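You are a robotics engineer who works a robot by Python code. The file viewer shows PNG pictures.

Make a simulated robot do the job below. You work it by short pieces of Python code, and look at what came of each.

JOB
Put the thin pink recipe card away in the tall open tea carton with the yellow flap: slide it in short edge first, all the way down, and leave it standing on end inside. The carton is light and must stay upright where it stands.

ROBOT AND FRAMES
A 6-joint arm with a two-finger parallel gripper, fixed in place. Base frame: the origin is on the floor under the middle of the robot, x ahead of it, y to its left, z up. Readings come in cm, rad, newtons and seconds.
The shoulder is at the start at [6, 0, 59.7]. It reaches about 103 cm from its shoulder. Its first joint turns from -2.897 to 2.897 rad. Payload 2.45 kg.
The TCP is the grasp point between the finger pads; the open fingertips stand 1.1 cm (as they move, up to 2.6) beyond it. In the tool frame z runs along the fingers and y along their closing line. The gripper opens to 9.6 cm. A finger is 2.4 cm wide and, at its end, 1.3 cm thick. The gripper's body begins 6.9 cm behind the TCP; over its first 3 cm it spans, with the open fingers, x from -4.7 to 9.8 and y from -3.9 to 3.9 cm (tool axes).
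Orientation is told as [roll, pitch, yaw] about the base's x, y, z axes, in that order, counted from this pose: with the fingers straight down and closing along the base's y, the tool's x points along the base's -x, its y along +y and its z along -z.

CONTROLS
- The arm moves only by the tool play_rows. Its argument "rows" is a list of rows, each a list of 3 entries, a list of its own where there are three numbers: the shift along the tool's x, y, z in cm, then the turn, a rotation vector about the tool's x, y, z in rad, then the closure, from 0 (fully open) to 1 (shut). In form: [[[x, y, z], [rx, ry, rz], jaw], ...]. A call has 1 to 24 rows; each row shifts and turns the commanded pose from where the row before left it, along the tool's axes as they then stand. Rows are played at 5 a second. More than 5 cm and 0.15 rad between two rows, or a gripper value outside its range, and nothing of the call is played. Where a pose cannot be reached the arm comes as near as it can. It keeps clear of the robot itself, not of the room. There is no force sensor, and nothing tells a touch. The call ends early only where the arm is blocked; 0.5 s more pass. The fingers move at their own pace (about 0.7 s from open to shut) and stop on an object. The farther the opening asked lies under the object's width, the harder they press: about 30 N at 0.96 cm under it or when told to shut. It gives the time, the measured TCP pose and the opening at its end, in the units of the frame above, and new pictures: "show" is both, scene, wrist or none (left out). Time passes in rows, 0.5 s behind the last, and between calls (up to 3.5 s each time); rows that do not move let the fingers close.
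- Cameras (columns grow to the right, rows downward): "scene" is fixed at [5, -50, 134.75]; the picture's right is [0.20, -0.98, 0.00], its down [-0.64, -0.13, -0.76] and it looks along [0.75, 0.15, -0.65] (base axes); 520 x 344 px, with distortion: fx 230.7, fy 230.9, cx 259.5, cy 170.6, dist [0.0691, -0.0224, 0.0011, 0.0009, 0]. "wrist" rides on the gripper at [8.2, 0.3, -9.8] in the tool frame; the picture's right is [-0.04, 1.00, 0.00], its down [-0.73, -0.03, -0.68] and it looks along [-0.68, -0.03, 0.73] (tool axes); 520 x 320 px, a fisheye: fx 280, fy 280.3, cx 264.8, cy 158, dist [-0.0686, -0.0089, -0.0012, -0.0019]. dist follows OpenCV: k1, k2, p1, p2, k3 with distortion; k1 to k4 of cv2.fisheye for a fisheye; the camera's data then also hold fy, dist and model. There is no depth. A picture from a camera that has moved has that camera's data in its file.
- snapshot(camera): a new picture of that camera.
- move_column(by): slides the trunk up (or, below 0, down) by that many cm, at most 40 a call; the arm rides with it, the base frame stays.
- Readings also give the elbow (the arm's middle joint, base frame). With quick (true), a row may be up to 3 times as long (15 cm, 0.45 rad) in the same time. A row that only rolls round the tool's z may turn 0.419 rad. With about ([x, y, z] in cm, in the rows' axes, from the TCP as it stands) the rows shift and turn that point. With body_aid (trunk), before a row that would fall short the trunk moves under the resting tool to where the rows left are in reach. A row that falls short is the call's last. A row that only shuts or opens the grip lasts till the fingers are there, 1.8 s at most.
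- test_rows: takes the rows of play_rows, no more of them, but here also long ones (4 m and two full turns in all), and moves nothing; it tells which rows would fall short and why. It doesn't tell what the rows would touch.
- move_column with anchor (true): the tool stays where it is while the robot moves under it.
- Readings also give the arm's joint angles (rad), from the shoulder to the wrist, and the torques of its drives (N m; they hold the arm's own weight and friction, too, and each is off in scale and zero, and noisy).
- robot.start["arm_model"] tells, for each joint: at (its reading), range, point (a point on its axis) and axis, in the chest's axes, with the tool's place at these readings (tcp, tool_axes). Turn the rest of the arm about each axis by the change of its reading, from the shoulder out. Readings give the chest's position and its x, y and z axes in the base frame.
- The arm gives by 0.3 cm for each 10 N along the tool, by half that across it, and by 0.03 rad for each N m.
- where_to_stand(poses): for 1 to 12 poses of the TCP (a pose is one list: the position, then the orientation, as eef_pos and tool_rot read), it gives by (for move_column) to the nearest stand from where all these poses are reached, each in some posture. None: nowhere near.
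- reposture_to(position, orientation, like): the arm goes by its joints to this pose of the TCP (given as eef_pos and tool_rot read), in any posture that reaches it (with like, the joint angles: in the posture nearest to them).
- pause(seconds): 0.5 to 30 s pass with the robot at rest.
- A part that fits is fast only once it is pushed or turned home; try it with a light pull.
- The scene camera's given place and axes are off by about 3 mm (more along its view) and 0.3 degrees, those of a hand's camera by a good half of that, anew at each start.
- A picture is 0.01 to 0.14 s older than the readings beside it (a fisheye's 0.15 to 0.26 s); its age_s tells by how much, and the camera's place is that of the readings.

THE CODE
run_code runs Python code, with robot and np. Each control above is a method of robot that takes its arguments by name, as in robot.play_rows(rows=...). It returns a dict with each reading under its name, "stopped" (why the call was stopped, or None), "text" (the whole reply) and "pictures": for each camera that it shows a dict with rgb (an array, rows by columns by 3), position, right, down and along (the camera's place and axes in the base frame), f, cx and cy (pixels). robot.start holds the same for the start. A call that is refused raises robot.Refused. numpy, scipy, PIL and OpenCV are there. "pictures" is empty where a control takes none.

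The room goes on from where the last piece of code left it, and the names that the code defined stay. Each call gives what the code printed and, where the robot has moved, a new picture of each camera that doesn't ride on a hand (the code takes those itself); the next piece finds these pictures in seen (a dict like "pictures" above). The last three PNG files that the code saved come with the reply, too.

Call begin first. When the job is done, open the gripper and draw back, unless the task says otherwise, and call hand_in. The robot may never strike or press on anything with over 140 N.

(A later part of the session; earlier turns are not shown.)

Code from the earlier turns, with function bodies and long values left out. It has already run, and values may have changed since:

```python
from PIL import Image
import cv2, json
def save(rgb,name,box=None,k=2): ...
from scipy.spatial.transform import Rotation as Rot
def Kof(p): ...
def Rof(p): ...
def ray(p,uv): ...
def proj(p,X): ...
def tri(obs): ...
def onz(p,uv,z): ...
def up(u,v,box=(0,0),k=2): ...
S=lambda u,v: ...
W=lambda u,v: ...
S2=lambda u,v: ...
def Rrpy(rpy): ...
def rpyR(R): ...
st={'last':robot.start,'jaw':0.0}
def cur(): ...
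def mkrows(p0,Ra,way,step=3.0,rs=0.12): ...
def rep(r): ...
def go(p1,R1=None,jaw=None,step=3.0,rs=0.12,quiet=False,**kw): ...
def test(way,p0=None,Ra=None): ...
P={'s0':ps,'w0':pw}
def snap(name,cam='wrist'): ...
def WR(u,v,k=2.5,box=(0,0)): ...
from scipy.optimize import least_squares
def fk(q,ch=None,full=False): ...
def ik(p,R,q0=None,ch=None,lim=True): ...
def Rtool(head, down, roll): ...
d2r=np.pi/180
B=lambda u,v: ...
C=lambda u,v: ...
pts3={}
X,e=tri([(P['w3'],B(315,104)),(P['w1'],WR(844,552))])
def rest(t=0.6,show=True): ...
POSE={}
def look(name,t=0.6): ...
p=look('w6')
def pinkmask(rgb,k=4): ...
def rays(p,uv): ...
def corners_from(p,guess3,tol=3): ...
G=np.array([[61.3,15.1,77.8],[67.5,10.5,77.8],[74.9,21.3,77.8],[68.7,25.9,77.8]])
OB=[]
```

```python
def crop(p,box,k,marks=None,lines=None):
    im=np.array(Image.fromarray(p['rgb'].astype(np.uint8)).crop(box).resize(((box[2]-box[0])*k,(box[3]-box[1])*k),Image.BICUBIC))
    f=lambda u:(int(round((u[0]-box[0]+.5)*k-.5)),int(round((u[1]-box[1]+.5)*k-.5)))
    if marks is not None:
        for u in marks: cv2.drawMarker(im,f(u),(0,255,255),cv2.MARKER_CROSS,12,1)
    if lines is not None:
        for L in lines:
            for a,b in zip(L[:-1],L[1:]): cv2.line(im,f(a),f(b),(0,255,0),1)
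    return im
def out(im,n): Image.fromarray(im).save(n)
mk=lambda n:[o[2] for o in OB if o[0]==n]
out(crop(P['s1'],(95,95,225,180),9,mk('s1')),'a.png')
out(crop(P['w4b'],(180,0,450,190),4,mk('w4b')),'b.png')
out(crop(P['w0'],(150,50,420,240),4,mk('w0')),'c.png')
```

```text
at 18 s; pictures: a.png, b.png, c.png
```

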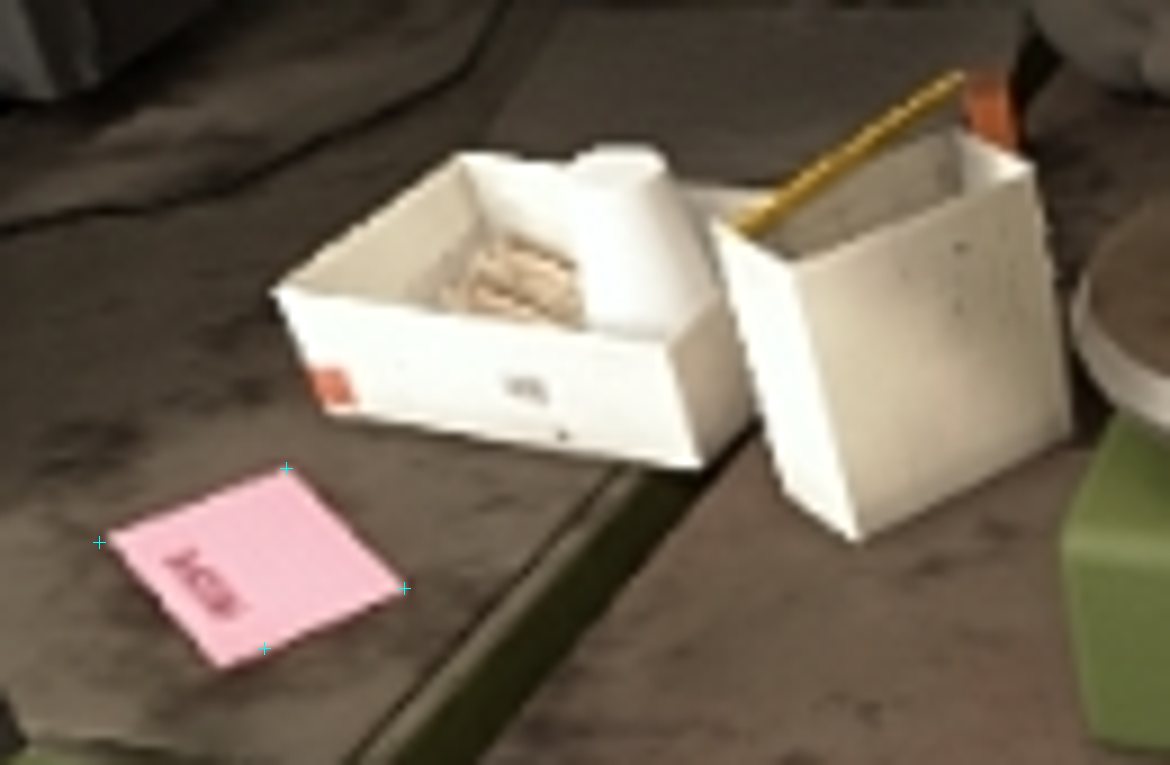

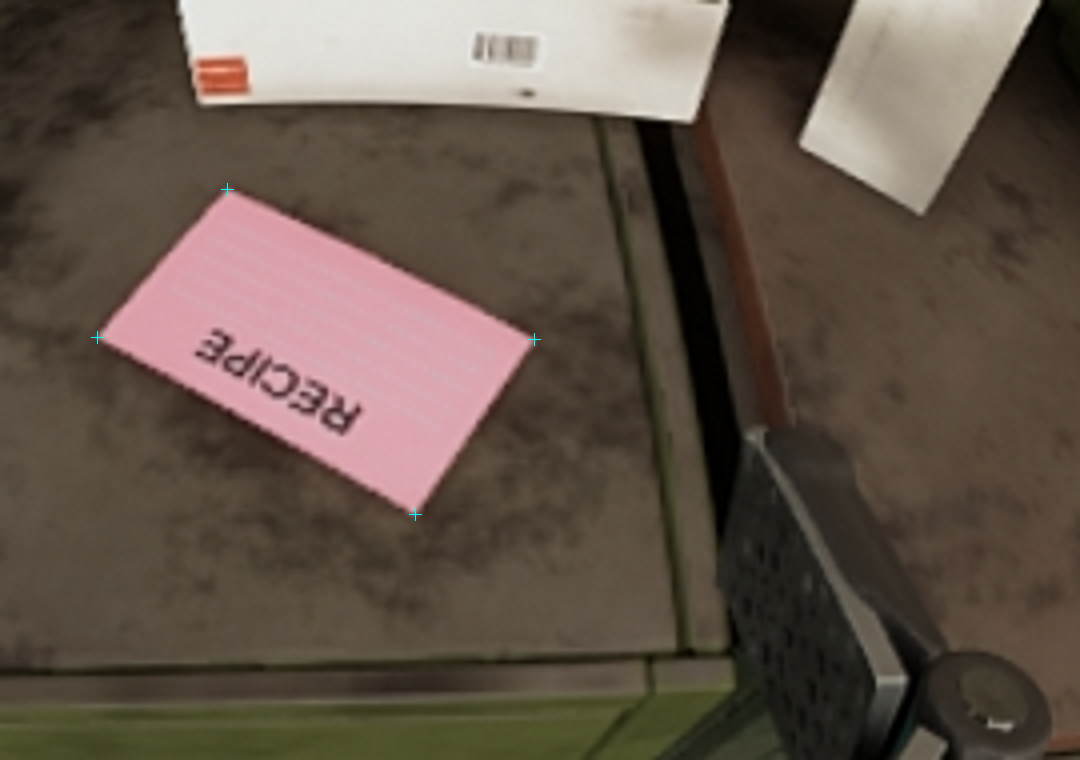

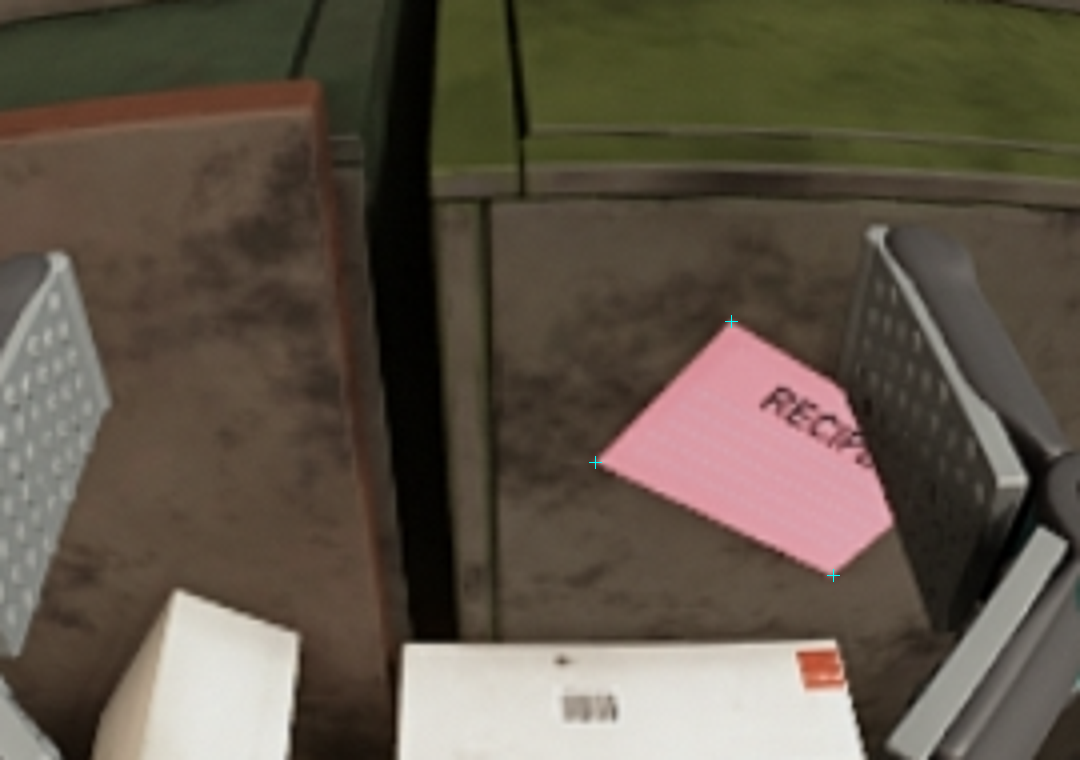

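```python
OB=[o for o in OB if o[0]!='s1']
def add(n,box,k,d):
    for key,uv in d.items(): OB.append((n,key,np.array(up(*uv,box,k))))
add('s1',(95,95),9,dict(c0=(222,670),c1=(404,588),c2=(286,466),c3=(105,537),bbr=(703,468),bbl=(326,411),dot=(562,433),bnr=(857,543),bnl=(785,492),rnr=(793,265),rnl=(712,220),rfr=(1032,166),ffr=(962,74)))
add('w4b',(180,0),4,dict(bbl=(199,104),bbr=(695,124),dot=(527,93),bnl=(800,146),bnr=(922,215),cab=(734,686),mark=(650,692)))
add('w0',(150,50),4,dict(bbr=(404,645),bbl=(835,640),dot=(562,660),bnr=(177,590),bnl=(299,634),cab=(431,175),mark=(521,167)))
add('w5',(0,0),2.5,dict(bbl=(454,130),bbr=(805,126),dot=(678,108),bnl=(889,137),bnr=(981,181),cab=(810,557),mark=(738,560)))
add('w6',(0,0),2.5,dict(bbl=(574,104),bbr=(894,108),dot=(785,89),bnl=(963,120),bnr=(1048,151)))
add('w3',(200,20),5,dict(rnl=(184,762),rnr=(524,756),rfr=(483,188),ffl=(188,163),fnr=(328,772),bnl=(250,896),bnr=(470,893),ffr=(315,104)))
add('w2',(220,0),7,dict(rnl=(163,537),rnr=(516,533),rfr=(478,95),ffl=(181,57),fnr=(314,540),bnl=(225,924),bnr=(490,920)))
for key,uv in dict(rnr=(848,656),rfr=(886,597),rnl=(759,648),ffr=(844,552)).items(): OB.append(('w1',key,np.array(WR(*uv))))
def adj(p,x):
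    R=Rof(p);q=dict(p);q['position']=p['position']+R@x[:3];R2=R@Rot.from_rotvec(x[3:]).as_matrix()
    q['right'],q['down'],q['along']=R2[:,0],R2[:,1],R2[:,2];return q
moving={'w1','w2','w3'}
def BA():
    views=sorted({o[0] for o in OB});keys=sorted({o[1] for o in OB})
    X0=np.array([tri([(P[o[0]],o[2]) for o in OB if o[1]==k])[0] for k in keys])
    wv=[v for v in views if v[0]=='w']
    def unpack(x): return x[:6],x[6:12],x[12:12+6*len(wv)].reshape(-1,6),x[12+6*len(wv):].reshape(-1,3)
    def f(x,ret=False):
        mw,ms,pv,X=unpack(x);res=[];cams={}
        for v in views: cams[v]=adj(P[v],ms) if v[0]=='s' else adj(adj(P[v],mw),pv[wv.index(v)])
        for v in views:
            oo=[o for o in OB if o[0]==v]
            res.append(((proj(cams[v],X[[keys.index(o[1]) for o in oo]])-np.array([o[2] for o in oo]))/0.5).ravel())
        if ret: return dict(zip(views,res)),cams
        res.append(mw/np.array([.18]*3+[.0032]*3));res.append(ms/np.array([.3,.3,.5]+[.005]*3))
        for i,v in enumerate(wv): res.append(pv[i]/(np.array([.3]*3+[.008]*3) if v in moving else np.array([.07]*3+[.003]*3)))
        return np.concatenate(res)
    s=least_squares(f,np.r_[np.zeros(12+6*len(wv)),X0.ravel()],x_scale='jac')
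    mw,ms,pv,X=unpack(s.x);r,cams=f(s.x,True)
    print('mw',mw[:3],mw[3:]/d2r,'ms',ms[:3],ms[3:]/d2r)
    for i,v in enumerate(wv): print(v,pv[i,:3],pv[i,3:]/d2r,'rms px',np.sqrt(np.mean(r[v]**2))*.5)
    print('s rms',np.sqrt(np.mean(r['s1']**2))*.5)
    for k,x in zip(keys,X): print(k,x)
    return mw,ms,dict(zip(keys,X)),cams
mw,ms,XX,cams=BA()
print([np.linalg.norm(XX['c%d'%i]-XX['c%d'%((i+1)%4)]) for i in range(4)])
```

```text
mw [-0.004  0.077 -0.037] [-0.024 -0.193 -0.025] ms [-0.008 -0.091  0.113] [0.04  0.093 0.073]
w0 [ 0.003  0.005 -0.01 ] [-0.046 -0.082  0.05 ] rms px 0.21399447947896713
w1 [-0.105 -0.136 -0.02 ] [ 0.254 -0.154  0.094] rms px 0.1157441303733419
w2 [0.104 0.182 0.053] [-0.265  0.004  0.029] rms px 0.21975583641709825
w3 [-0.164  0.011  0.162] [ 0.11   0.085 -0.046] rms px 0.10298687574608827
w4b [-0.024  0.01  -0.031] [ 0.027 -0.06  -0.053] rms px 0.1288800913998578
w5 [ 0.028 -0.008  0.007] [-0.017  0.025 -0.023] rms px 0.2579154165946627
w6 [0.002 0.002 0.018] [ 0.001 -0.043 -0.007] rms px 0.1363011031113993
s rms 0.20405713891513896
bbl [79.798 22.237 77.952]
bbr [78.475  2.379 78.102]
bnl [77.872 -2.248 78.001]
bnr [74.661 -7.165 78.07 ]
c0 [61.164 14.592 78.213]
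c1 [67.473 10.29  78.271]
c2 [74.567 20.828 78.325]
c3 [68.315 25.127 78.25 ]
cab [55.353  5.022 78.176]
dot [78.975  9.319 78.889]
ffl [88.014 -8.66  93.528]
ffr [ 86.249 -10.653  95.66 ]
fnr [76.388 -4.308 92.172]
mark [55.41   7.679 77.829]
rfr [ 84.99  -13.844  92.077]
rnl [77.972 -2.337 91.999]
rnr [74.762 -7.269 92.053]
[np.float64(7.636259902002465), np.float64(12.703648554896967), np.float64(7.587598280899534), np.float64(12.733020176604642)]
at 18 s; pictures: none, as the robot has not moved
```

```python
def W_(n): return adj(P[n],mw)
def S_(p): return adj(p,ms)
ch0=np.array(st['last']['chest position']);print(ch0)
for dz in (0,-6,-12):
    ch=ch0+[0,0,dz];print('dz',dz)
    for p,R,q0 in [([69,17.7,81],Rtool(0,90*d2r,0),[-.3,.8,0,.5,0,1.8,.3]),([69,17.7,81],Rtool(0,75*d2r,0),[-.3,.8,0,.5,0,1.8,.3]),([59,17.7,81],Rtool(0,90*d2r,0),[-.3,.8,0,.5,0,1.8,.3]),
                ([52,15,78.2],Rtool(-4*d2r,0,-np.pi/2),[-.6,-.3,0,2.3,-2,.8,0.5]),([45,15.5,78.2],Rtool(-4*d2r,0,-np.pi/2),[-.6,-.3,0,2.3,-2,.8,0.5]),([52,15,95],Rtool(-4*d2r,0,-np.pi/2),[-.6,-.3,0,2.3,-2,.8,0.5]),
                ([75,-5.5,109],Rtool(-32.7*d2r,25*d2r,-np.pi),[0,.3,0,.8,-.7,1,-2.5]),([75,-5.5,109],Rtool(-32.7*d2r,15*d2r,-np.pi),[0,.3,0,.8,-.7,1,-2.5])]:
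        q,e=ik(np.array(p,float),R,q0,ch);print('  ',p,q,round(e,2),fk(q,ch,True)[2][[3,5]].round(1).tolist())
```

```text
[ 0.01  0.05 59.66]
dz 0
   [69, 17.7, 81] [-0.273  0.682  0.     0.629 -0.     1.83   0.273] 0.0 [[34.2, 8.0, 89.4], [69.0, 17.7, 103.2]]
   [69, 17.7, 81] [-0.299  0.458  0.     1.029 -0.078  1.404  0.302] 0.0 [[27.0, 6.5, 95.2], [63.3, 17.7, 102.4]]
   [59, 17.7, 81] [-0.322  0.34   0.     1.189 -0.     1.613  0.322] 0.0 [[22.8, 5.6, 97.5], [59.0, 17.7, 103.2]]
   [52, 15, 78.2] [-0.605 -0.139  0.     2.46  -2.276  0.962  0.98 ] 0.0 [[4.5, -1.0, 101.4], [29.9, 16.5, 78.2]]
   [45, 15.5, 78.2] [-0.792 -0.271  0.     2.566 -2.08   1.061  0.858] 0.2 [[0.9, -5.1, 100.8], [23.0, 17.2, 78.4]]
   [52, 15, 95] [-0.605 -0.318  0.     2.134 -1.866  0.711  0.381] 0.0 [[-1.6, -5.2, 100.4], [29.9, 16.5, 95.0]]
   [75, -5.5, 109] [-0.102  0.433  0.     0.616 -0.665  1.155 -2.51 ] 0.0 [[27.0, 2.2, 95.8], [58.1, 5.3, 118.4]]
   [75, -5.5, 109] [-0.118  0.311  0.     0.917 -0.892  0.908 -2.28 ] 0.0 [[22.4, 2.0, 98.1], [57.0, 6.1, 114.7]]
dz -6
   [69, 17.7, 81] [-0.273  0.76   0.     0.325 -0.     2.007  0.273] 1.34 [[36.4, 8.6, 81.1], [67.3, 17.2, 102.5]]
   [69, 17.7, 81] [-0.299  0.522  0.     0.763 -0.077  1.606  0.287] 0.0 [[29.1, 7.2, 87.7], [63.3, 17.7, 102.4]]
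   [59, 17.7, 81] [-0.322  0.384  0.     0.963 -0.     1.795  0.322] 0.0 [[24.3, 6.1, 90.7], [59.0, 17.7, 103.2]]
   [52, 15, 78.2] [-0.605 -0.233  0.     2.36  -2.154  0.846  0.783] 0.0 [[1.3, -3.2, 95.1], [29.9, 16.5, 78.2]]
   [45, 15.5, 78.2] [-0.789 -0.37   0.     2.464 -1.978  0.969  0.651] 0.0 [[-2.0, -8.0, 93.9], [22.9, 17.0, 78.2]]
   [52, 15, 95] [-0.605 -0.327  0.     1.985 -1.679  0.679  0.139] 0.0 [[-1.9, -5.4, 94.3], [29.9, 16.5, 95.0]]
   [75, -5.5, 109] [-0.099  0.587  0.     0.2   -0.617  1.294 -2.675] 1.92 [[32.2, 2.6, 86.1], [56.5, 5.1, 116.0]]
   [75, -5.5, 109] [-0.118  0.484  0.     0.447 -0.755  1.11  -2.536] 0.0 [[28.8, 2.7, 88.6], [57.0, 6.1, 114.7]]
dz -12
   [69, 17.7, 81] [-0.273  0.715  0.     0.272 -0.     2.007  0.273] 4.08 [[35.2, 8.2, 76.5], [63.9, 16.3, 101.0]]
   [69, 17.7, 81] [-0.3    0.732  0.     0.2   -0.083  1.939  0.258] 0.54 [[35.4, 9.1, 75.9], [62.6, 17.5, 102.0]]
   [59, 17.7, 81] [-0.322  0.477  0.     0.647 -0.     2.007  0.322] 0.27 [[27.5, 7.2, 82.8], [58.7, 17.6, 103.0]]
   [52, 15, 78.2] [-0.605 -0.292  0.     2.241 -2.004  0.759  0.567] 0.0 [[-0.7, -4.6, 88.7], [29.9, 16.5, 78.2]]
   [45, 15.5, 78.2] [-0.789 -0.427  0.     2.337 -1.85   0.907  0.436] 0.0 [[-3.6, -9.6, 87.2], [22.9, 17.0, 78.2]]
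   [52, 15, 95] [-0.605 -0.313  0.     1.818 -1.489  0.677 -0.105] 0.0 [[-1.4, -5.1, 88.5], [29.9, 16.5, 95.0]]
   [75, -5.5, 109] [-0.094  0.549  0.     0.2   -0.615  1.207 -2.698] 5.13 [[31.0, 2.4, 81.1], [54.1, 4.5, 111.9]]
   [75, -5.5, 109] [-0.109  0.564  0.     0.2   -0.708  1.132 -2.66 ] 2.8 [[31.5, 2.8, 80.7], [55.0, 5.4, 111.2]]
at 18 s; pictures: none, as the robot has not moved
```

```python
way=[([50,14,98],Rtool(0,35*d2r,-np.pi)),([53,14,98],Rtool(0,60*d2r,-np.pi/2)),([60,16,92],Rtool(0,90*d2r,0))]
r=test(way)
if 'every row' in r['text']:
    for a,b in way: go(a,b)
    r=robot.play_rows(rows=[[[0,0,0],[0,0,0],1.0]]);st['last']=r;st['jaw']=1.0;rep(r)
    go([68.5,17.7,86],Rtool(0,90*d2r,0),step=2)
    p=look('w7');save(p['rgb'],'a.png',None,2.5)
    s=snap('s7','scene');out(crop(s,(70,95,200,180),9),'b.png')
```

```text
every row is in reach
t 19.0 pos [49.77, 13.53, 97.61] rot [-0.007, 0.964, 3.138] gap 9.57 stop None
  q [-0.482, -0.3, 0.0, 1.719, -0.51, 0.883, -2.508] tau [-1.14, -6.84, 0.53, -11.42, -0.58, -0.97, -0.01] elb [-1.69, -3.69, 100.82] trunk [-13.2, 1.8]
t 22.3 pos [53.25, 14.12, 98.02] rot [-0.524, 0.001, 1.572] gap 9.57 stop None
  q [-0.372, -0.007, 0.0, 1.257, -0.187, 1.403, -1.215] tau [-0.95, -14.18, 0.49, -10.18, -0.28, -0.79, -0.1] elb [9.28, 1.22, 101.22] trunk [-13.2, 1.8]
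t 25.7 pos [59.94, 16.02, 91.95] rot [-0.002, 0.001, 0.003] gap 9.57 stop None
  q [-0.288, 0.49, 0.0, 0.649, 0.0, 2.004, 0.286] tau [-1.31, -25.51, 0.55, -9.22, -0.05, 0.09, -0.01] elb [28.08, 6.78, 94.4] trunk [-13.2, 1.8]
t 26.9 pos [59.9, 15.97, 91.9] rot [-0.002, 0.001, 0.002] gap 0.0 stop None
  q [-0.288, 0.487, 0.0, 0.656, -0.002, 2.0, 0.286] tau [-0.67, -25.58, 0.45, -8.82, 0.05, -0.02, 0.02] elb [27.98, 6.41, 94.64] trunk [-13.2, 1.8]
t 28.3 pos [66.0, 17.34, 87.43] rot [0.001, -0.005, 0.002] gap 0.0 stop None
  q [-0.279, 0.686, 0.0, 0.438, -0.002, 2.012, 0.278] tau [-0.29, -29.72, 0.69, -9.22, -0.06, 0.05, -0.1] elb [34.21, 7.95, 89.22] trunk [-13.2, 1.8]
t 28.9 pos [65.99, 17.32, 87.45] rot [0.0, -0.006, 0.0] gap 0.0 stop None
  q [-0.279, 0.684, 0.0, 0.442, -0.002, 2.011, 0.278] tau [-0.9, -30.26, 0.4, -8.9, 0.04, 0.05, -0.05] elb [34.03, 7.68, 89.03] trunk [-13.2, 1.8]
w7 [57.81 17.56 97.02] 0.223
at 29 s; pictures: scene, a.png, b.png
```

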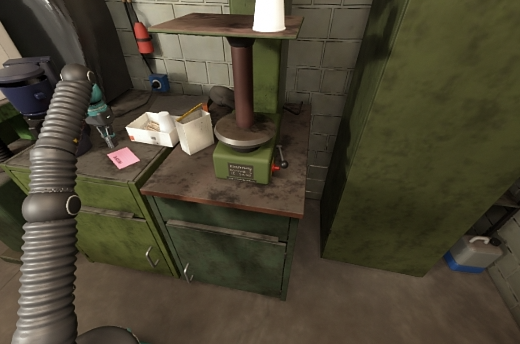

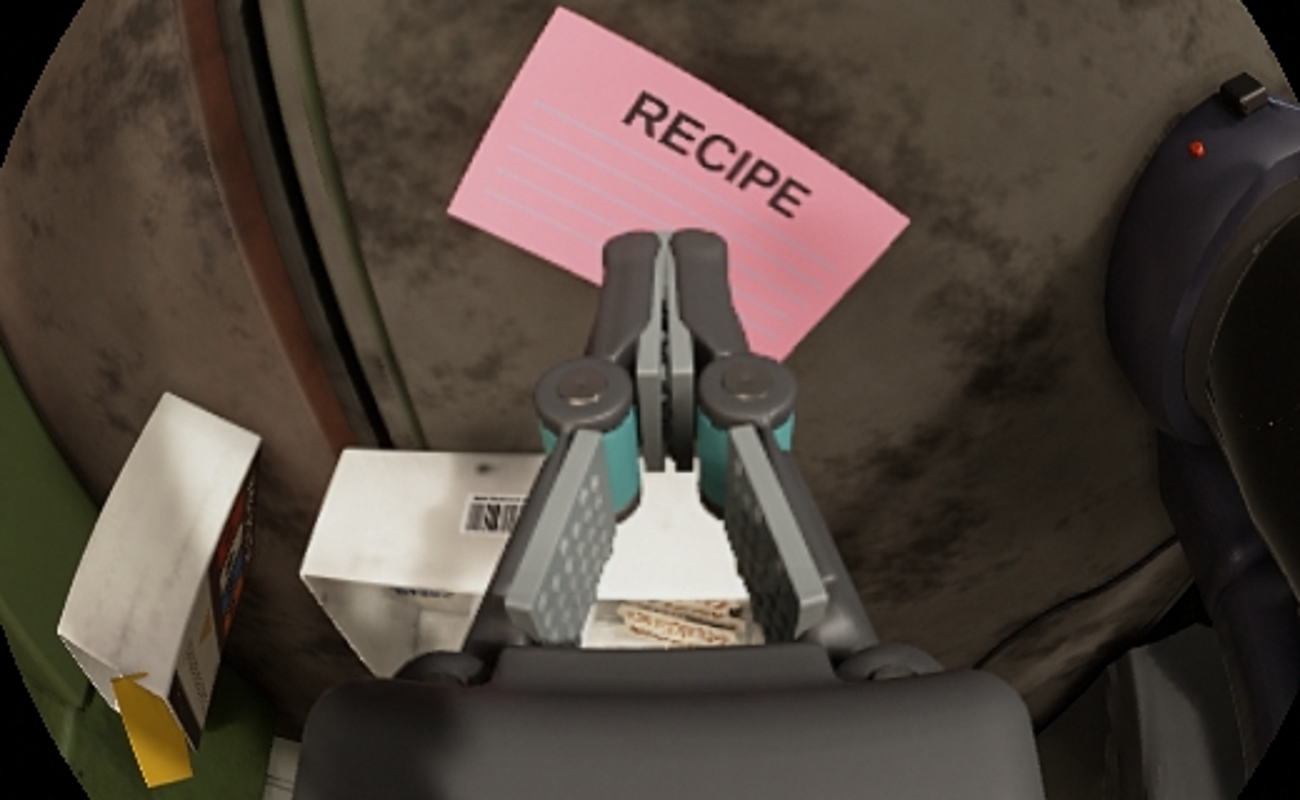

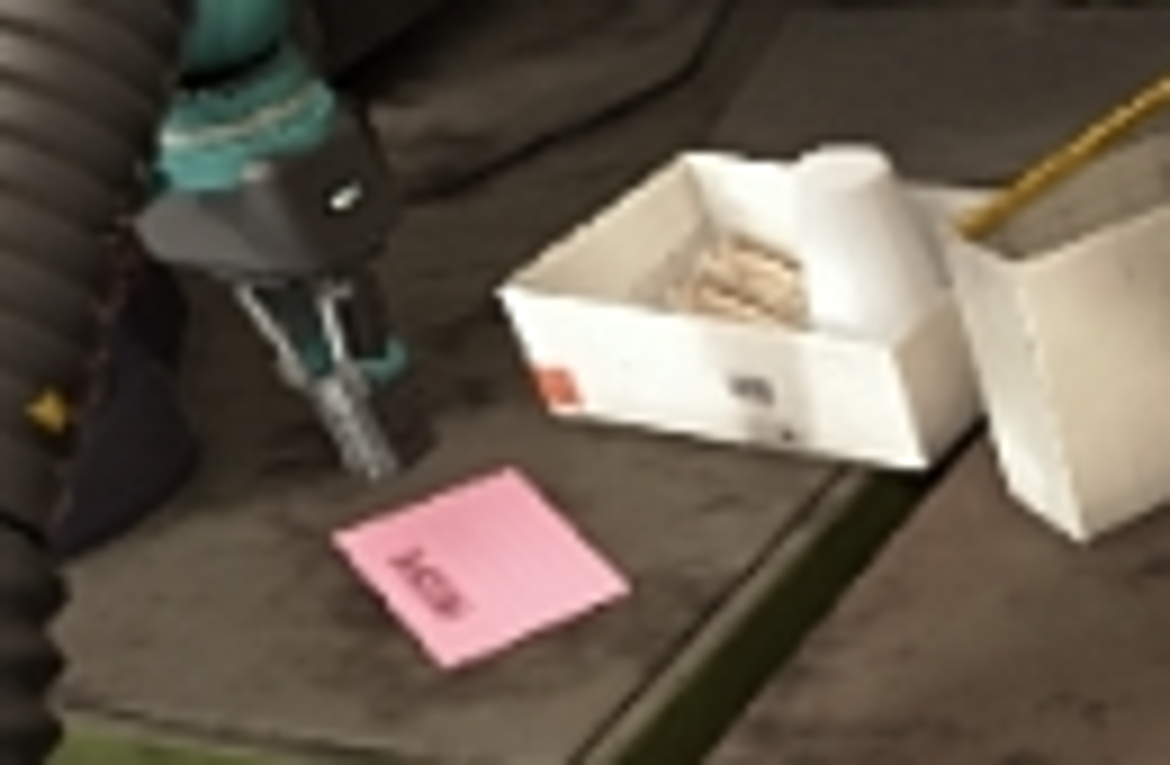

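```python
def totool(name,uv,axis,val):
    p=W_(name);o,d=ray(p,uv);tp,R=POSE[name];o=R.T@(o-tp);d=R.T@d;return o+d*(val-o[axis])/d[axis]
print(totool('w7',up(667,230,(0,0),2.5),0,1.2),totool('w7',up(667,230,(0,0),2.5),0,0.9),totool('w7',up(604,245,(0,0),2.5),0,1.2),totool('w7',up(727,245,(0,0),2.5),0,1.2))
print('knuckle',totool('w7',up(535,395,(0,0),2.5),0,1.2),totool('w7',up(798,395,(0,0),2.5),0,1.2))
c=corners_from(W_('w7'),[XX['c%d'%i] for i in range(4)],4);print([onz(W_('w7'),u,78.25) for u in c])
Rd=Rtool(0,90*d2r,0)
test([([66,17.4,84],Rd),([68.5,17.7,82.5],Rd)])
go([66,17.4,84],Rd,step=2);r=go([68.5,17.7,82.5],Rd,step=1);print(r['text'])
p=look('w8');save(p['rgb'],'a.png',None,2.5)
```

```text
[ 1.2   -0.007  2.613] [ 0.9   -0.018  3.149] [ 1.2   -1.241  2.113] [1.2   1.149 1.951]
knuckle [ 1.2   -1.981 -2.166] [ 1.2    1.891 -2.332]
[array([61.112, 14.574, 78.25 ]), array([67.365, 10.3  , 78.25 ]), array([74.424, 20.717, 78.25 ]), array([68.194, 24.975, 78.25 ])]
every row is in reach
t 29.9 pos [66.18, 17.21, 83.93] rot [-0.001, -0.004, 0.0] gap 0.0 stop None
  q [-0.279, 0.597, 0.0, 0.7, -0.002, 1.843, 0.278] tau [-0.67, -29.4, 0.64, -10.07, 0.09, -0.03, -0.06] elb [31.52, 7.38, 91.7] trunk [-13.2, 1.8]
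t 30.9 pos [68.53, 17.76, 82.63] rot [-0.003, 0.004, 0.003] gap 0.0 stop None
  q [-0.278, 0.7, 0.0, 0.553, -0.002, 1.894, 0.276] tau [-0.76, -31.32, 0.62, -9.54, -0.03, 0.02, 0.02] elb [34.81, 8.35, 88.88] trunk [-13.2, 1.8]
clock: 30.9
eef_pos: [68.53, 17.76, 82.63]
tool_rot: [-0.003, 0.004, 0.003]
finger_gap: 0.0
joint angles: [-0.278, 0.7, 0.0, 0.553, -0.002, 1.894, 0.276]
joint torques: [-0.76, -31.32, 0.62, -9.54, -0.03, 0.02, 0.02]
elbow: [34.81, 8.35, 88.88]
joints allow a turn about the tool's z of: [2.618, -3.142]
trunk travel left (down, up): [-13.2, 1.8]
chest position: [0.02, 0.05, 59.66]
chest axes: [[1.0, 0.0, -0.0001], [0.0, 1.0, -0.0002], [0.0001, 0.0002, 1.0]]
t 31.5 pos [68.53, 17.76, 82.64] rot [-0.003, 0.004, 0.003] gap 0.0 stop None
  q [-0.278, 0.698, 0.0, 0.555, -0.002, 1.892, 0.276] tau [-0.55, -31.02, 0.52, -9.69, 0.06, 0.08, -0.05] elb [34.81, 8.35, 88.88] trunk [-13.2, 1.8]
w8 [60.42 18.1  92.29] 0.2
at 32 s; pictures: scene, a.png
```

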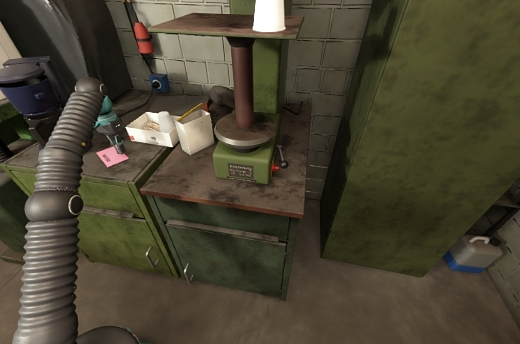

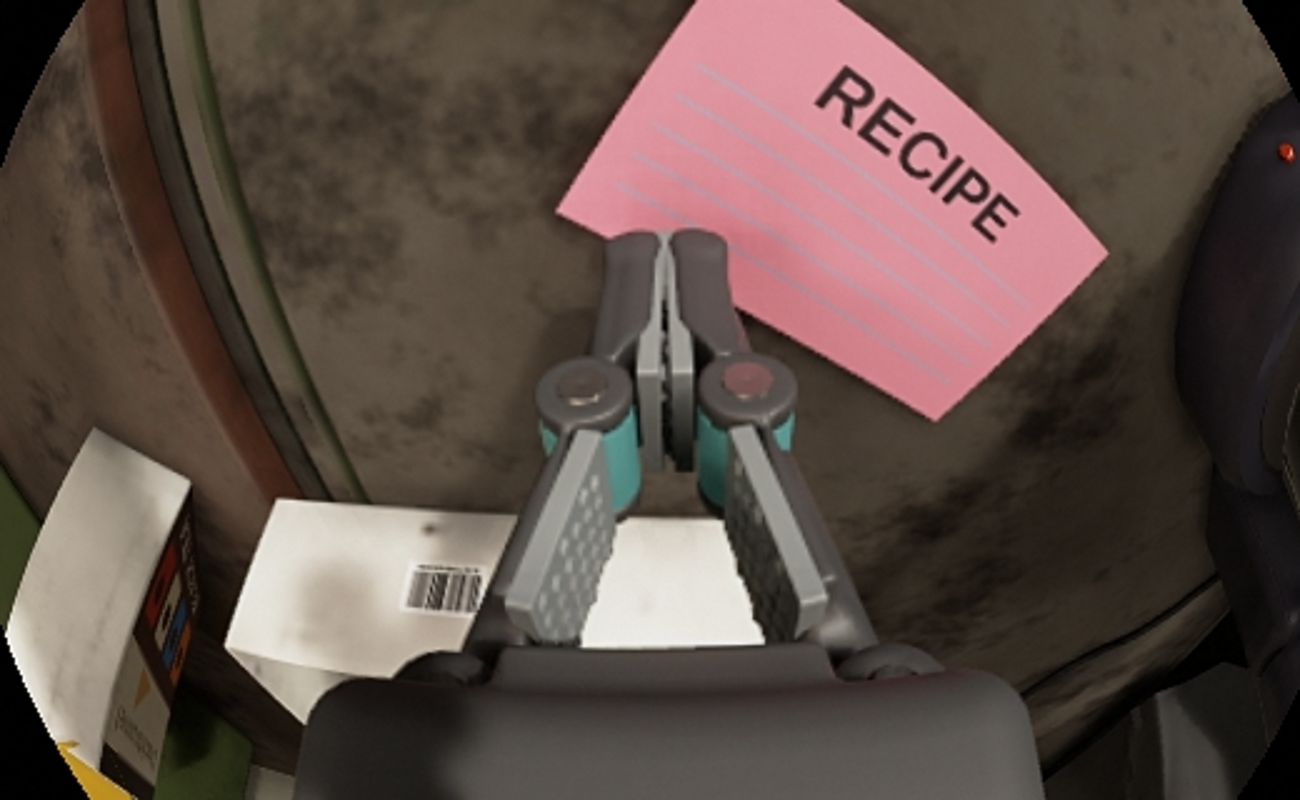

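```python
CL,CW=12.7,7.62
def cardpts(x,z=78.25):
    c,s=np.cos(x[2]),np.sin(x[2]);L=np.array([c,s,0]);Wd=np.array([s,-c,0]);m=np.array([x[0],x[1],z])
    return np.array([m-L*CL/2-Wd*CW/2,m-L*CL/2+Wd*CW/2,m+L*CL/2+Wd*CW/2,m+L*CL/2-Wd*CW/2])
def fitcard(p,x0,z=78.25):
    c=pinkmask(p['rgb']);h,w=p['rgb'].shape[:2];c=c[(c[:,0]>2)&(c[:,1]>2)&(c[:,0]<w-3)&(c[:,1]<h-3)]
    d=rays(p,c);X=p['position']+d*((z-p['position'][2])/d[:,2])[:,None]
    def f(x):
        cc,s=np.cos(x[2]),np.sin(x[2]);q=X[:,:2]-x[:2];a=abs(q@[cc,s])-CL/2;b=abs(q@[s,-cc])-CW/2
        return np.maximum(a,b)
    x=np.array(x0,float)
    for sc in (1,.3,.08): x=least_squares(f,x,loss='cauchy',f_scale=sc).x
    print('card',x[:2],x[2]/d2r,'inl',np.mean(abs(f(x))<.12).round(2),'corners',cardpts(x)[:,:2].round(2).tolist());return x
x7=fitcard(W_('w7'),[67.8,17.7,55.8*d2r])
x8=fitcard(W_('w8'),[67.5,22,55.8*d2r])
rest(3)
p=look('w9');x9=fitcard(W_('w9'),x8)
s=snap('s9','scene')
out(np.vstack([crop(P['s7'],(70,95,230,180),6),crop(s,(70,95,230,180),6)]),'b.png')
print(proj(W_('w9'),[XX['bnl'],XX['bnr'],XX['bbr']])*2.5)
```

```text
card [67.799 17.65 ] 55.63594531454487 inl 0.74 corners [[61.07, 14.56], [67.36, 10.26], [74.53, 20.74], [68.24, 25.04]]
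card [68.115 22.656] 55.610943680654195 inl 0.85 corners [[61.38, 19.57], [67.67, 15.26], [74.85, 25.74], [68.56, 30.05]]
t 34.5 pos [68.53, 17.76, 82.64] rot [-0.001, 0.004, 0.003] gap 0.0 stop None
  q [-0.278, 0.698, 0.0, 0.555, -0.002, 1.892, 0.276] tau [-0.73, -31.03, 0.42, -9.85, 0.0, 0.06, -0.04] elb [34.81, 8.35, 88.88] trunk [-13.2, 1.8]
t 35.1 pos [68.53, 17.76, 82.64] rot [-0.001, 0.004, 0.003] gap 0.0 stop None
  q [-0.278, 0.698, 0.0, 0.555, -0.002, 1.892, 0.276] tau [-0.67, -30.74, 0.51, -9.76, 0.0, 0.04, -0.05] elb [34.81, 8.35, 88.88] trunk [-13.2, 1.8]
w9 [60.42 18.1  92.29] 0.214
card [68.115 22.655] 55.61686758225404 inl 0.85 corners [[61.38, 19.57], [67.67, 15.26], [74.85, 25.74], [68.56, 30.05]]
[[188.842 481.675]
 [ 90.513 427.538]
 [273.991 498.334]]
at 35 s; pictures: scene, b.png
```

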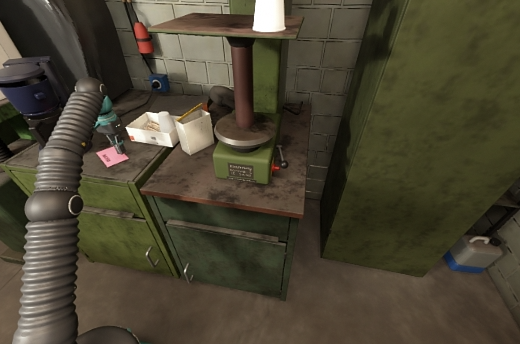

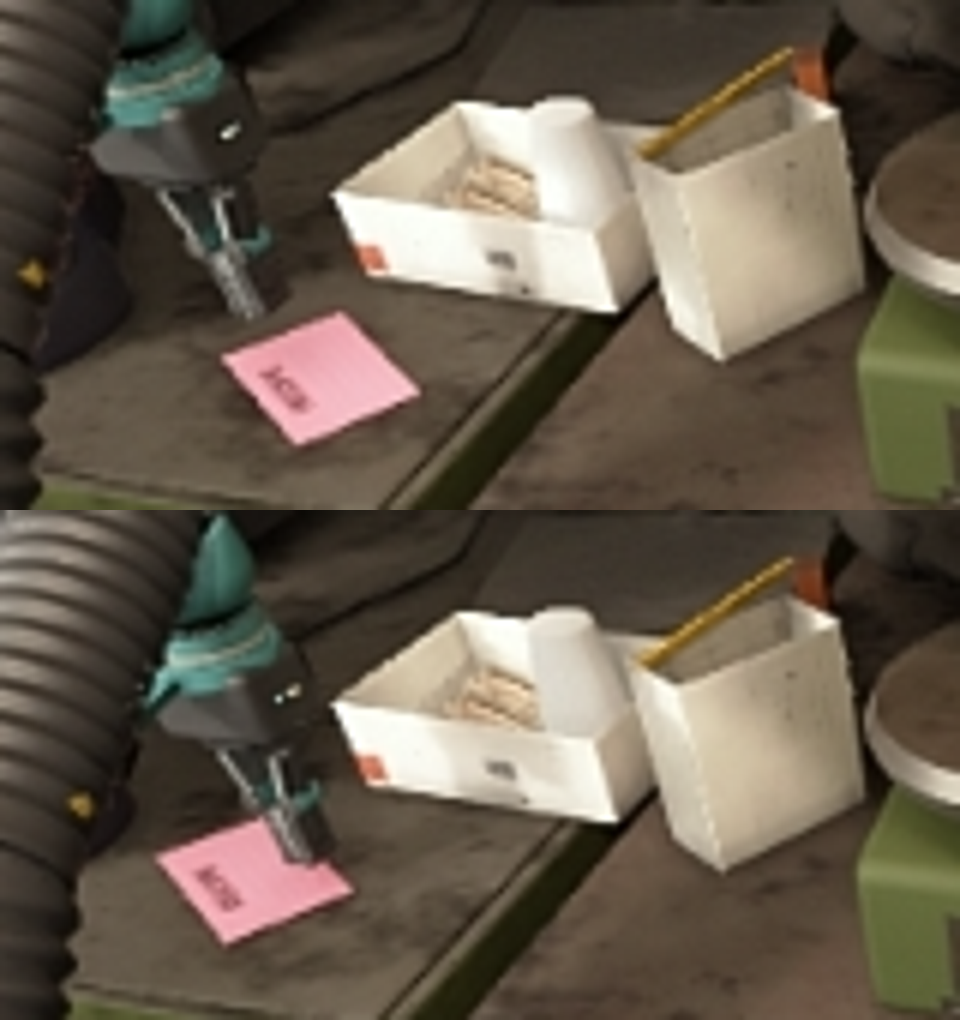

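```python
print('coffee base',onz(W_('w4b'),up(372,200,(0,0),2.5),80),onz(W_('w9'),up(1177,340,(0,0),2.5),80))
print('lamp',tri([(W_('w9'),up(1287,152,(0,0),2.5)),(W_('w6'),up(268,247,(0,0),2.5))]))
print('lid',tri([(W_('w1'),WR(143,393)),(S_(P['s1']),(48,57))]))
r=test([([68.8,22.6,82.0],Rd)])
r=go([68.8,22.6,82.0],Rd,step=1)
p=look('w10');save(p['rgb'],'a.png',None,2.5);x10=fitcard(W_('w10'),x9)
```

```text
coffee base [68.848 32.994 80.   ] [70.206 32.493 80.   ]
lamp (array([63.305, 35.084, 80.147]), array([0.054, 0.054]))
lid (array([ 81.447,  43.336, 109.735]), array([0.336, 0.336]))
every row is in reach
t 36.6 pos [68.91, 22.53, 81.95] rot [-0.003, 0.004, 0.001] gap 0.0 stop None
  q [-0.346, 0.848, 0.0, 0.281, -0.002, 2.016, 0.344] tau [-0.24, -32.01, 0.42, -9.37, 0.1, 0.04, -0.02] elb [37.83, 11.26, 84.11] trunk [-13.2, 1.8]
t 37.2 pos [68.92, 22.52, 81.94] rot [-0.003, 0.004, 0.001] gap 0.0 stop None
  q [-0.344, 0.848, 0.0, 0.283, -0.002, 2.014, 0.344] tau [-0.64, -32.88, 0.42, -8.96, 0.01, 0.03, -0.06] elb [37.83, 11.26, 84.11] trunk [-13.2, 1.8]
w10 [60.84 23.   91.91] 0.205
card [68.219 22.723] 55.63513732453299 inl 0.71 corners [[61.49, 19.63], [67.78, 15.33], [74.95, 25.81], [68.66, 30.12]]
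at 37 s; pictures: scene, a.png
```

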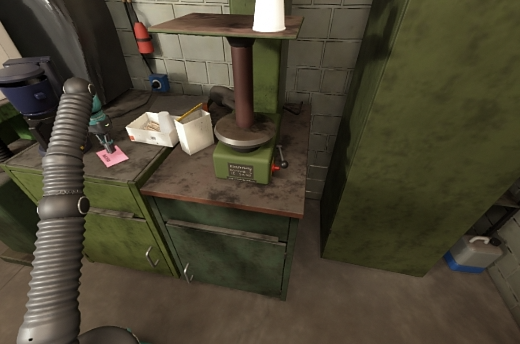

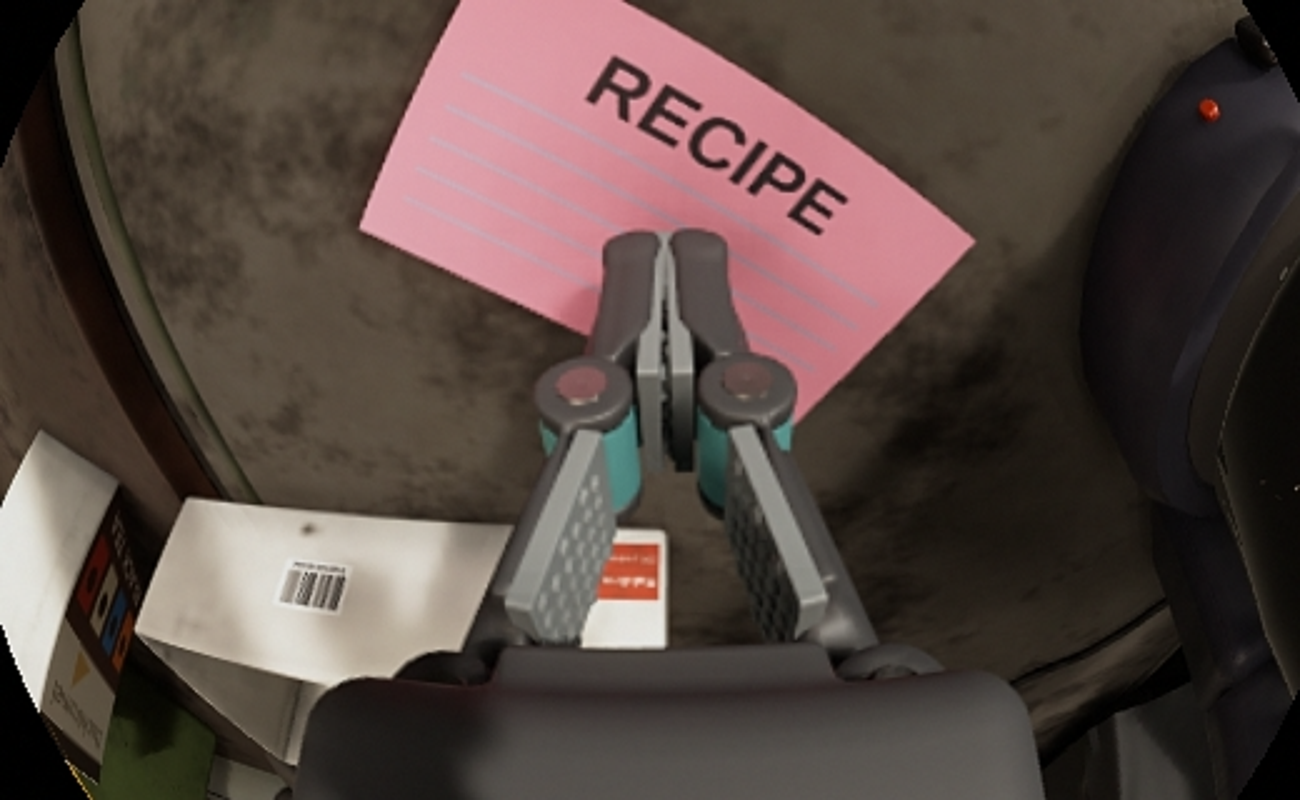

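```python
def rel(dw,n=1,jaw=None,rvw=(0,0,0),show=True):
    p,R=cur()
    if jaw is not None: st['jaw']=jaw
    rows=[[list(map(float,R.T@np.array(dw,float)/n)),list(map(float,R.T@np.array(rvw,float)/n)),float(st['jaw'])]]*n
    r=robot.play_rows(rows=rows);st['last']=r
    if r['stopped']: print(r['text'])
    if show: print(r['eef_pos'],r['tool_rot'],r['finger_gap'],r['joint torques'])
    return r
rel([-0.4,0,-0.6],2)
for i in range(5):
    r=rel([0,0,-0.15])
    if r['joint torques'][1]>-28: break
```

```text
[68.45, 22.47, 81.62] [-0.003, 0.004, 0.001] 0.0 [-0.88, -31.51, 0.36, -10.02, 0.08, 0.12, -0.03]
[68.46, 22.53, 81.0] [-0.003, 0.005, 0.001] 0.0 [-0.63, -32.23, 0.35, -10.0, 0.02, -0.02, 0.0]
[68.5, 22.68, 81.03] [-0.003, 0.004, 0.003] 0.0 [-0.65, -32.19, 0.63, -9.2, -0.01, -0.01, -0.01]
[68.39, 22.53, 80.95] [-0.001, 0.004, 0.001] 0.0 [-0.49, -31.66, 0.36, -9.96, 0.07, 0.17, -0.08]
[68.48, 22.51, 80.62] [-0.001, 0.004, 0.003] 0.0 [-0.74, -31.62, 0.23, -9.54, 0.01, 0.02, -0.02]
[68.48, 22.51, 80.61] [-0.001, 0.002, 0.001] 0.0 [-0.74, -30.22, 0.42, -8.96, 0.08, 0.1, -0.01]
at 41 s; pictures: scene
```

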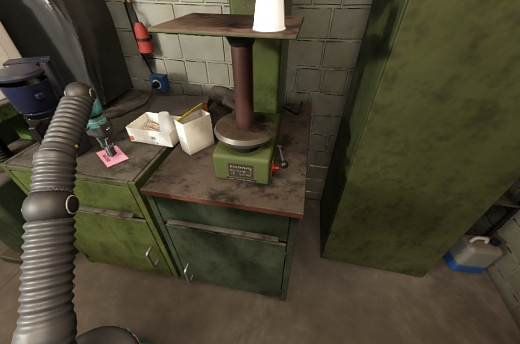

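```python
for i in range(3):
    r=rel([0,0,-0.12])
    if r['joint torques'][1]>-28: break
p=look('w11');save(p['rgb'],'a.png',None,2.5);x11=fitcard(W_('w11'),x10)
```

```text
[68.46, 22.51, 80.6] [-0.001, -0.001, 0.0] 0.0 [-0.86, -28.65, 0.49, -7.93, 0.09, 0.27, 0.01]
[68.31, 22.55, 80.67] [-0.001, -0.001, 0.0] 0.0 [-0.91, -25.05, 0.46, -6.7, 0.36, 0.3, -0.1]
t 42.1 pos [68.31, 22.55, 80.67] rot [-0.001, -0.001, 0.0] gap 0.0 stop None
  q [-0.347, 0.733, 0.0, 0.545, -0.002, 1.866, 0.347] tau [-0.77, -25.34, 0.6, -6.86, 0.15, 0.01, -0.04] elb [35.31, 10.38, 87.99] trunk [-13.2, 1.8]
w11 [60.22 23.   90.52] 0.224
card [68.006 22.7  ] 55.5357450610244 inl 0.69 corners [[61.27, 19.62], [67.55, 15.31], [74.74, 25.78], [68.46, 30.09]]
at 42 s; pictures: scene, a.png
```

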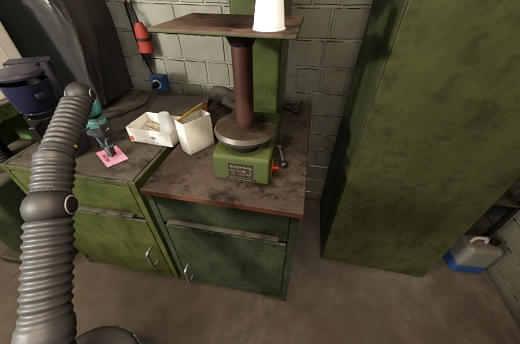

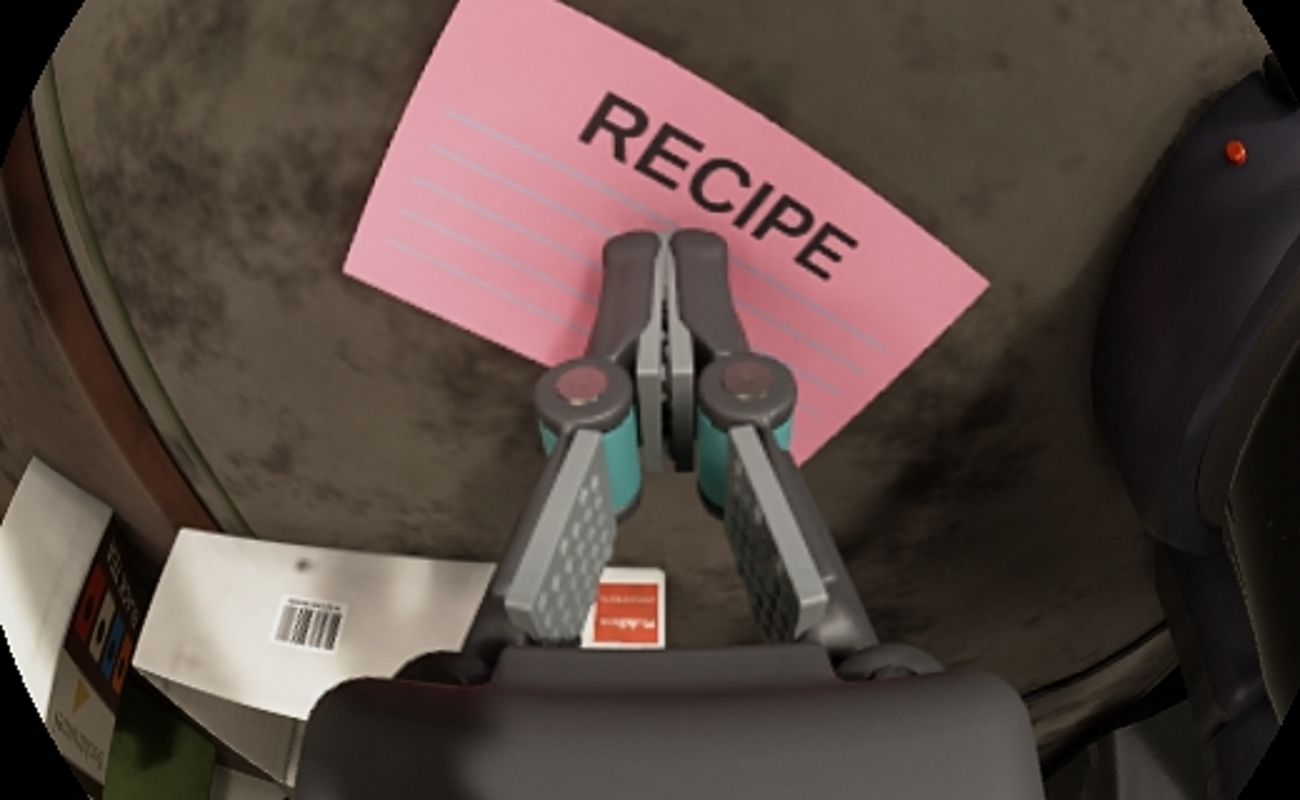

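```python
r=rel([-3,-0.6,0],8)
p=look('w12');save(p['rgb'],'a.png',None,2);x12=fitcard(W_('w12'),x11+[-3,-.6,0])
```

```text
[65.65, 22.03, 80.69] [-0.001, -0.003, -0.005] 0.0 [0.44, -23.9, 0.38, -7.42, -0.04, 0.51, -0.03]
t 44.7 pos [65.64, 22.03, 80.69] rot [-0.001, -0.003, -0.005] gap 0.0 stop None
  q [-0.354, 0.59, 0.0, 0.801, -0.002, 1.747, 0.36] tau [-1.61, -24.33, 0.78, -7.08, 0.12, 0.43, 0.02] elb [30.97, 9.2, 92.16] trunk [-13.2, 1.8]
w12 [57.46 22.4  90.4 ] 0.201
card [65.255 22.104] 55.10273712853986 inl 0.55 corners [[58.5, 19.08], [64.75, 14.72], [72.01, 25.13], [65.76, 29.49]]
at 45 s; pictures: scene, a.png
```

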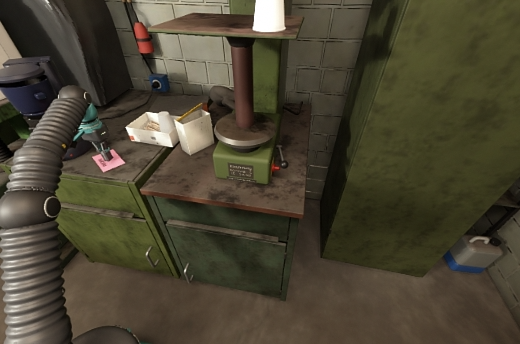

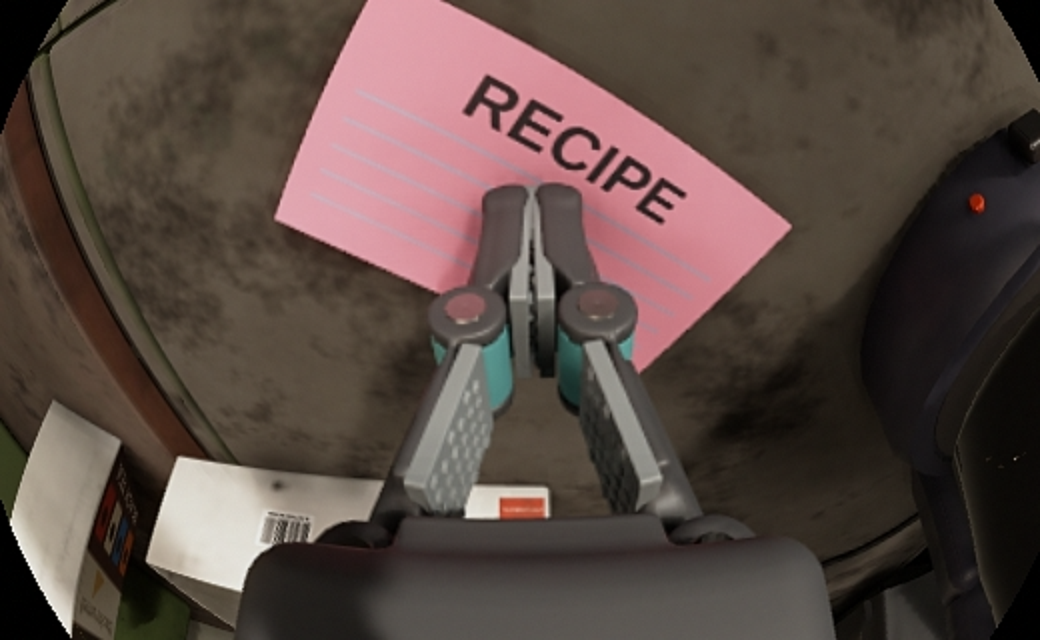

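```python
r=rel([-3.8,-0.6,0],10)
p=look('w13');x13=fitcard(W_('w13'),x12+[-3.8,-.6,0])
dx=58.5-x13[0]
if abs(dx+3)<1:
    r=rel([dx,-0.3,0],8)
p=look('w14');save(p['rgb'],'a.png',None,2);x14=fitcard(W_('w14'),x13+[dx,-.3,0])
```

```text
[61.84, 21.44, 80.76] [0.001, -0.005, -0.006] 0.0 [-1.15, -20.72, 0.67, -6.25, 0.11, 0.67, -0.04]
t 47.5 pos [61.83, 21.44, 80.76] rot [0.001, -0.005, -0.006] gap 0.0 stop None
  q [-0.367, 0.456, 0.0, 1.023, -0.002, 1.66, 0.374] tau [-0.87, -20.91, 0.53, -6.69, 0.1, 0.56, -0.05] elb [26.33, 7.75, 95.37] trunk [-13.2, 1.8]
w13 [53.66 21.83 90.47] 0.196
card [61.535 21.531] 55.40179357843804 inl 0.67 corners [[54.79, 18.47], [61.07, 14.14], [68.28, 24.59], [62.0, 28.92]]
[58.76, 20.98, 80.79] [0.001, -0.005, -0.006] 0.0 [-1.41, -19.05, 0.54, -6.12, 0.13, 0.64, 0.0]
t 50.0 pos [58.75, 20.98, 80.79] rot [0.001, -0.005, -0.006] gap 0.0 stop None
  q [-0.379, 0.365, 0.0, 1.161, -0.002, 1.613, 0.386] tau [-1.23, -18.86, 0.55, -6.59, 0.19, 0.64, -0.09] elb [23.3, 7.1, 97.15] trunk [-13.2, 1.8]
w14 [50.51 21.45 90.44] 0.206
card [58.443 21.171] 55.246342619441535 inl 0.67 corners [[51.69, 18.13], [57.95, 13.78], [65.19, 24.22], [58.93, 28.56]]
at 50 s; pictures: scene, a.png
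```

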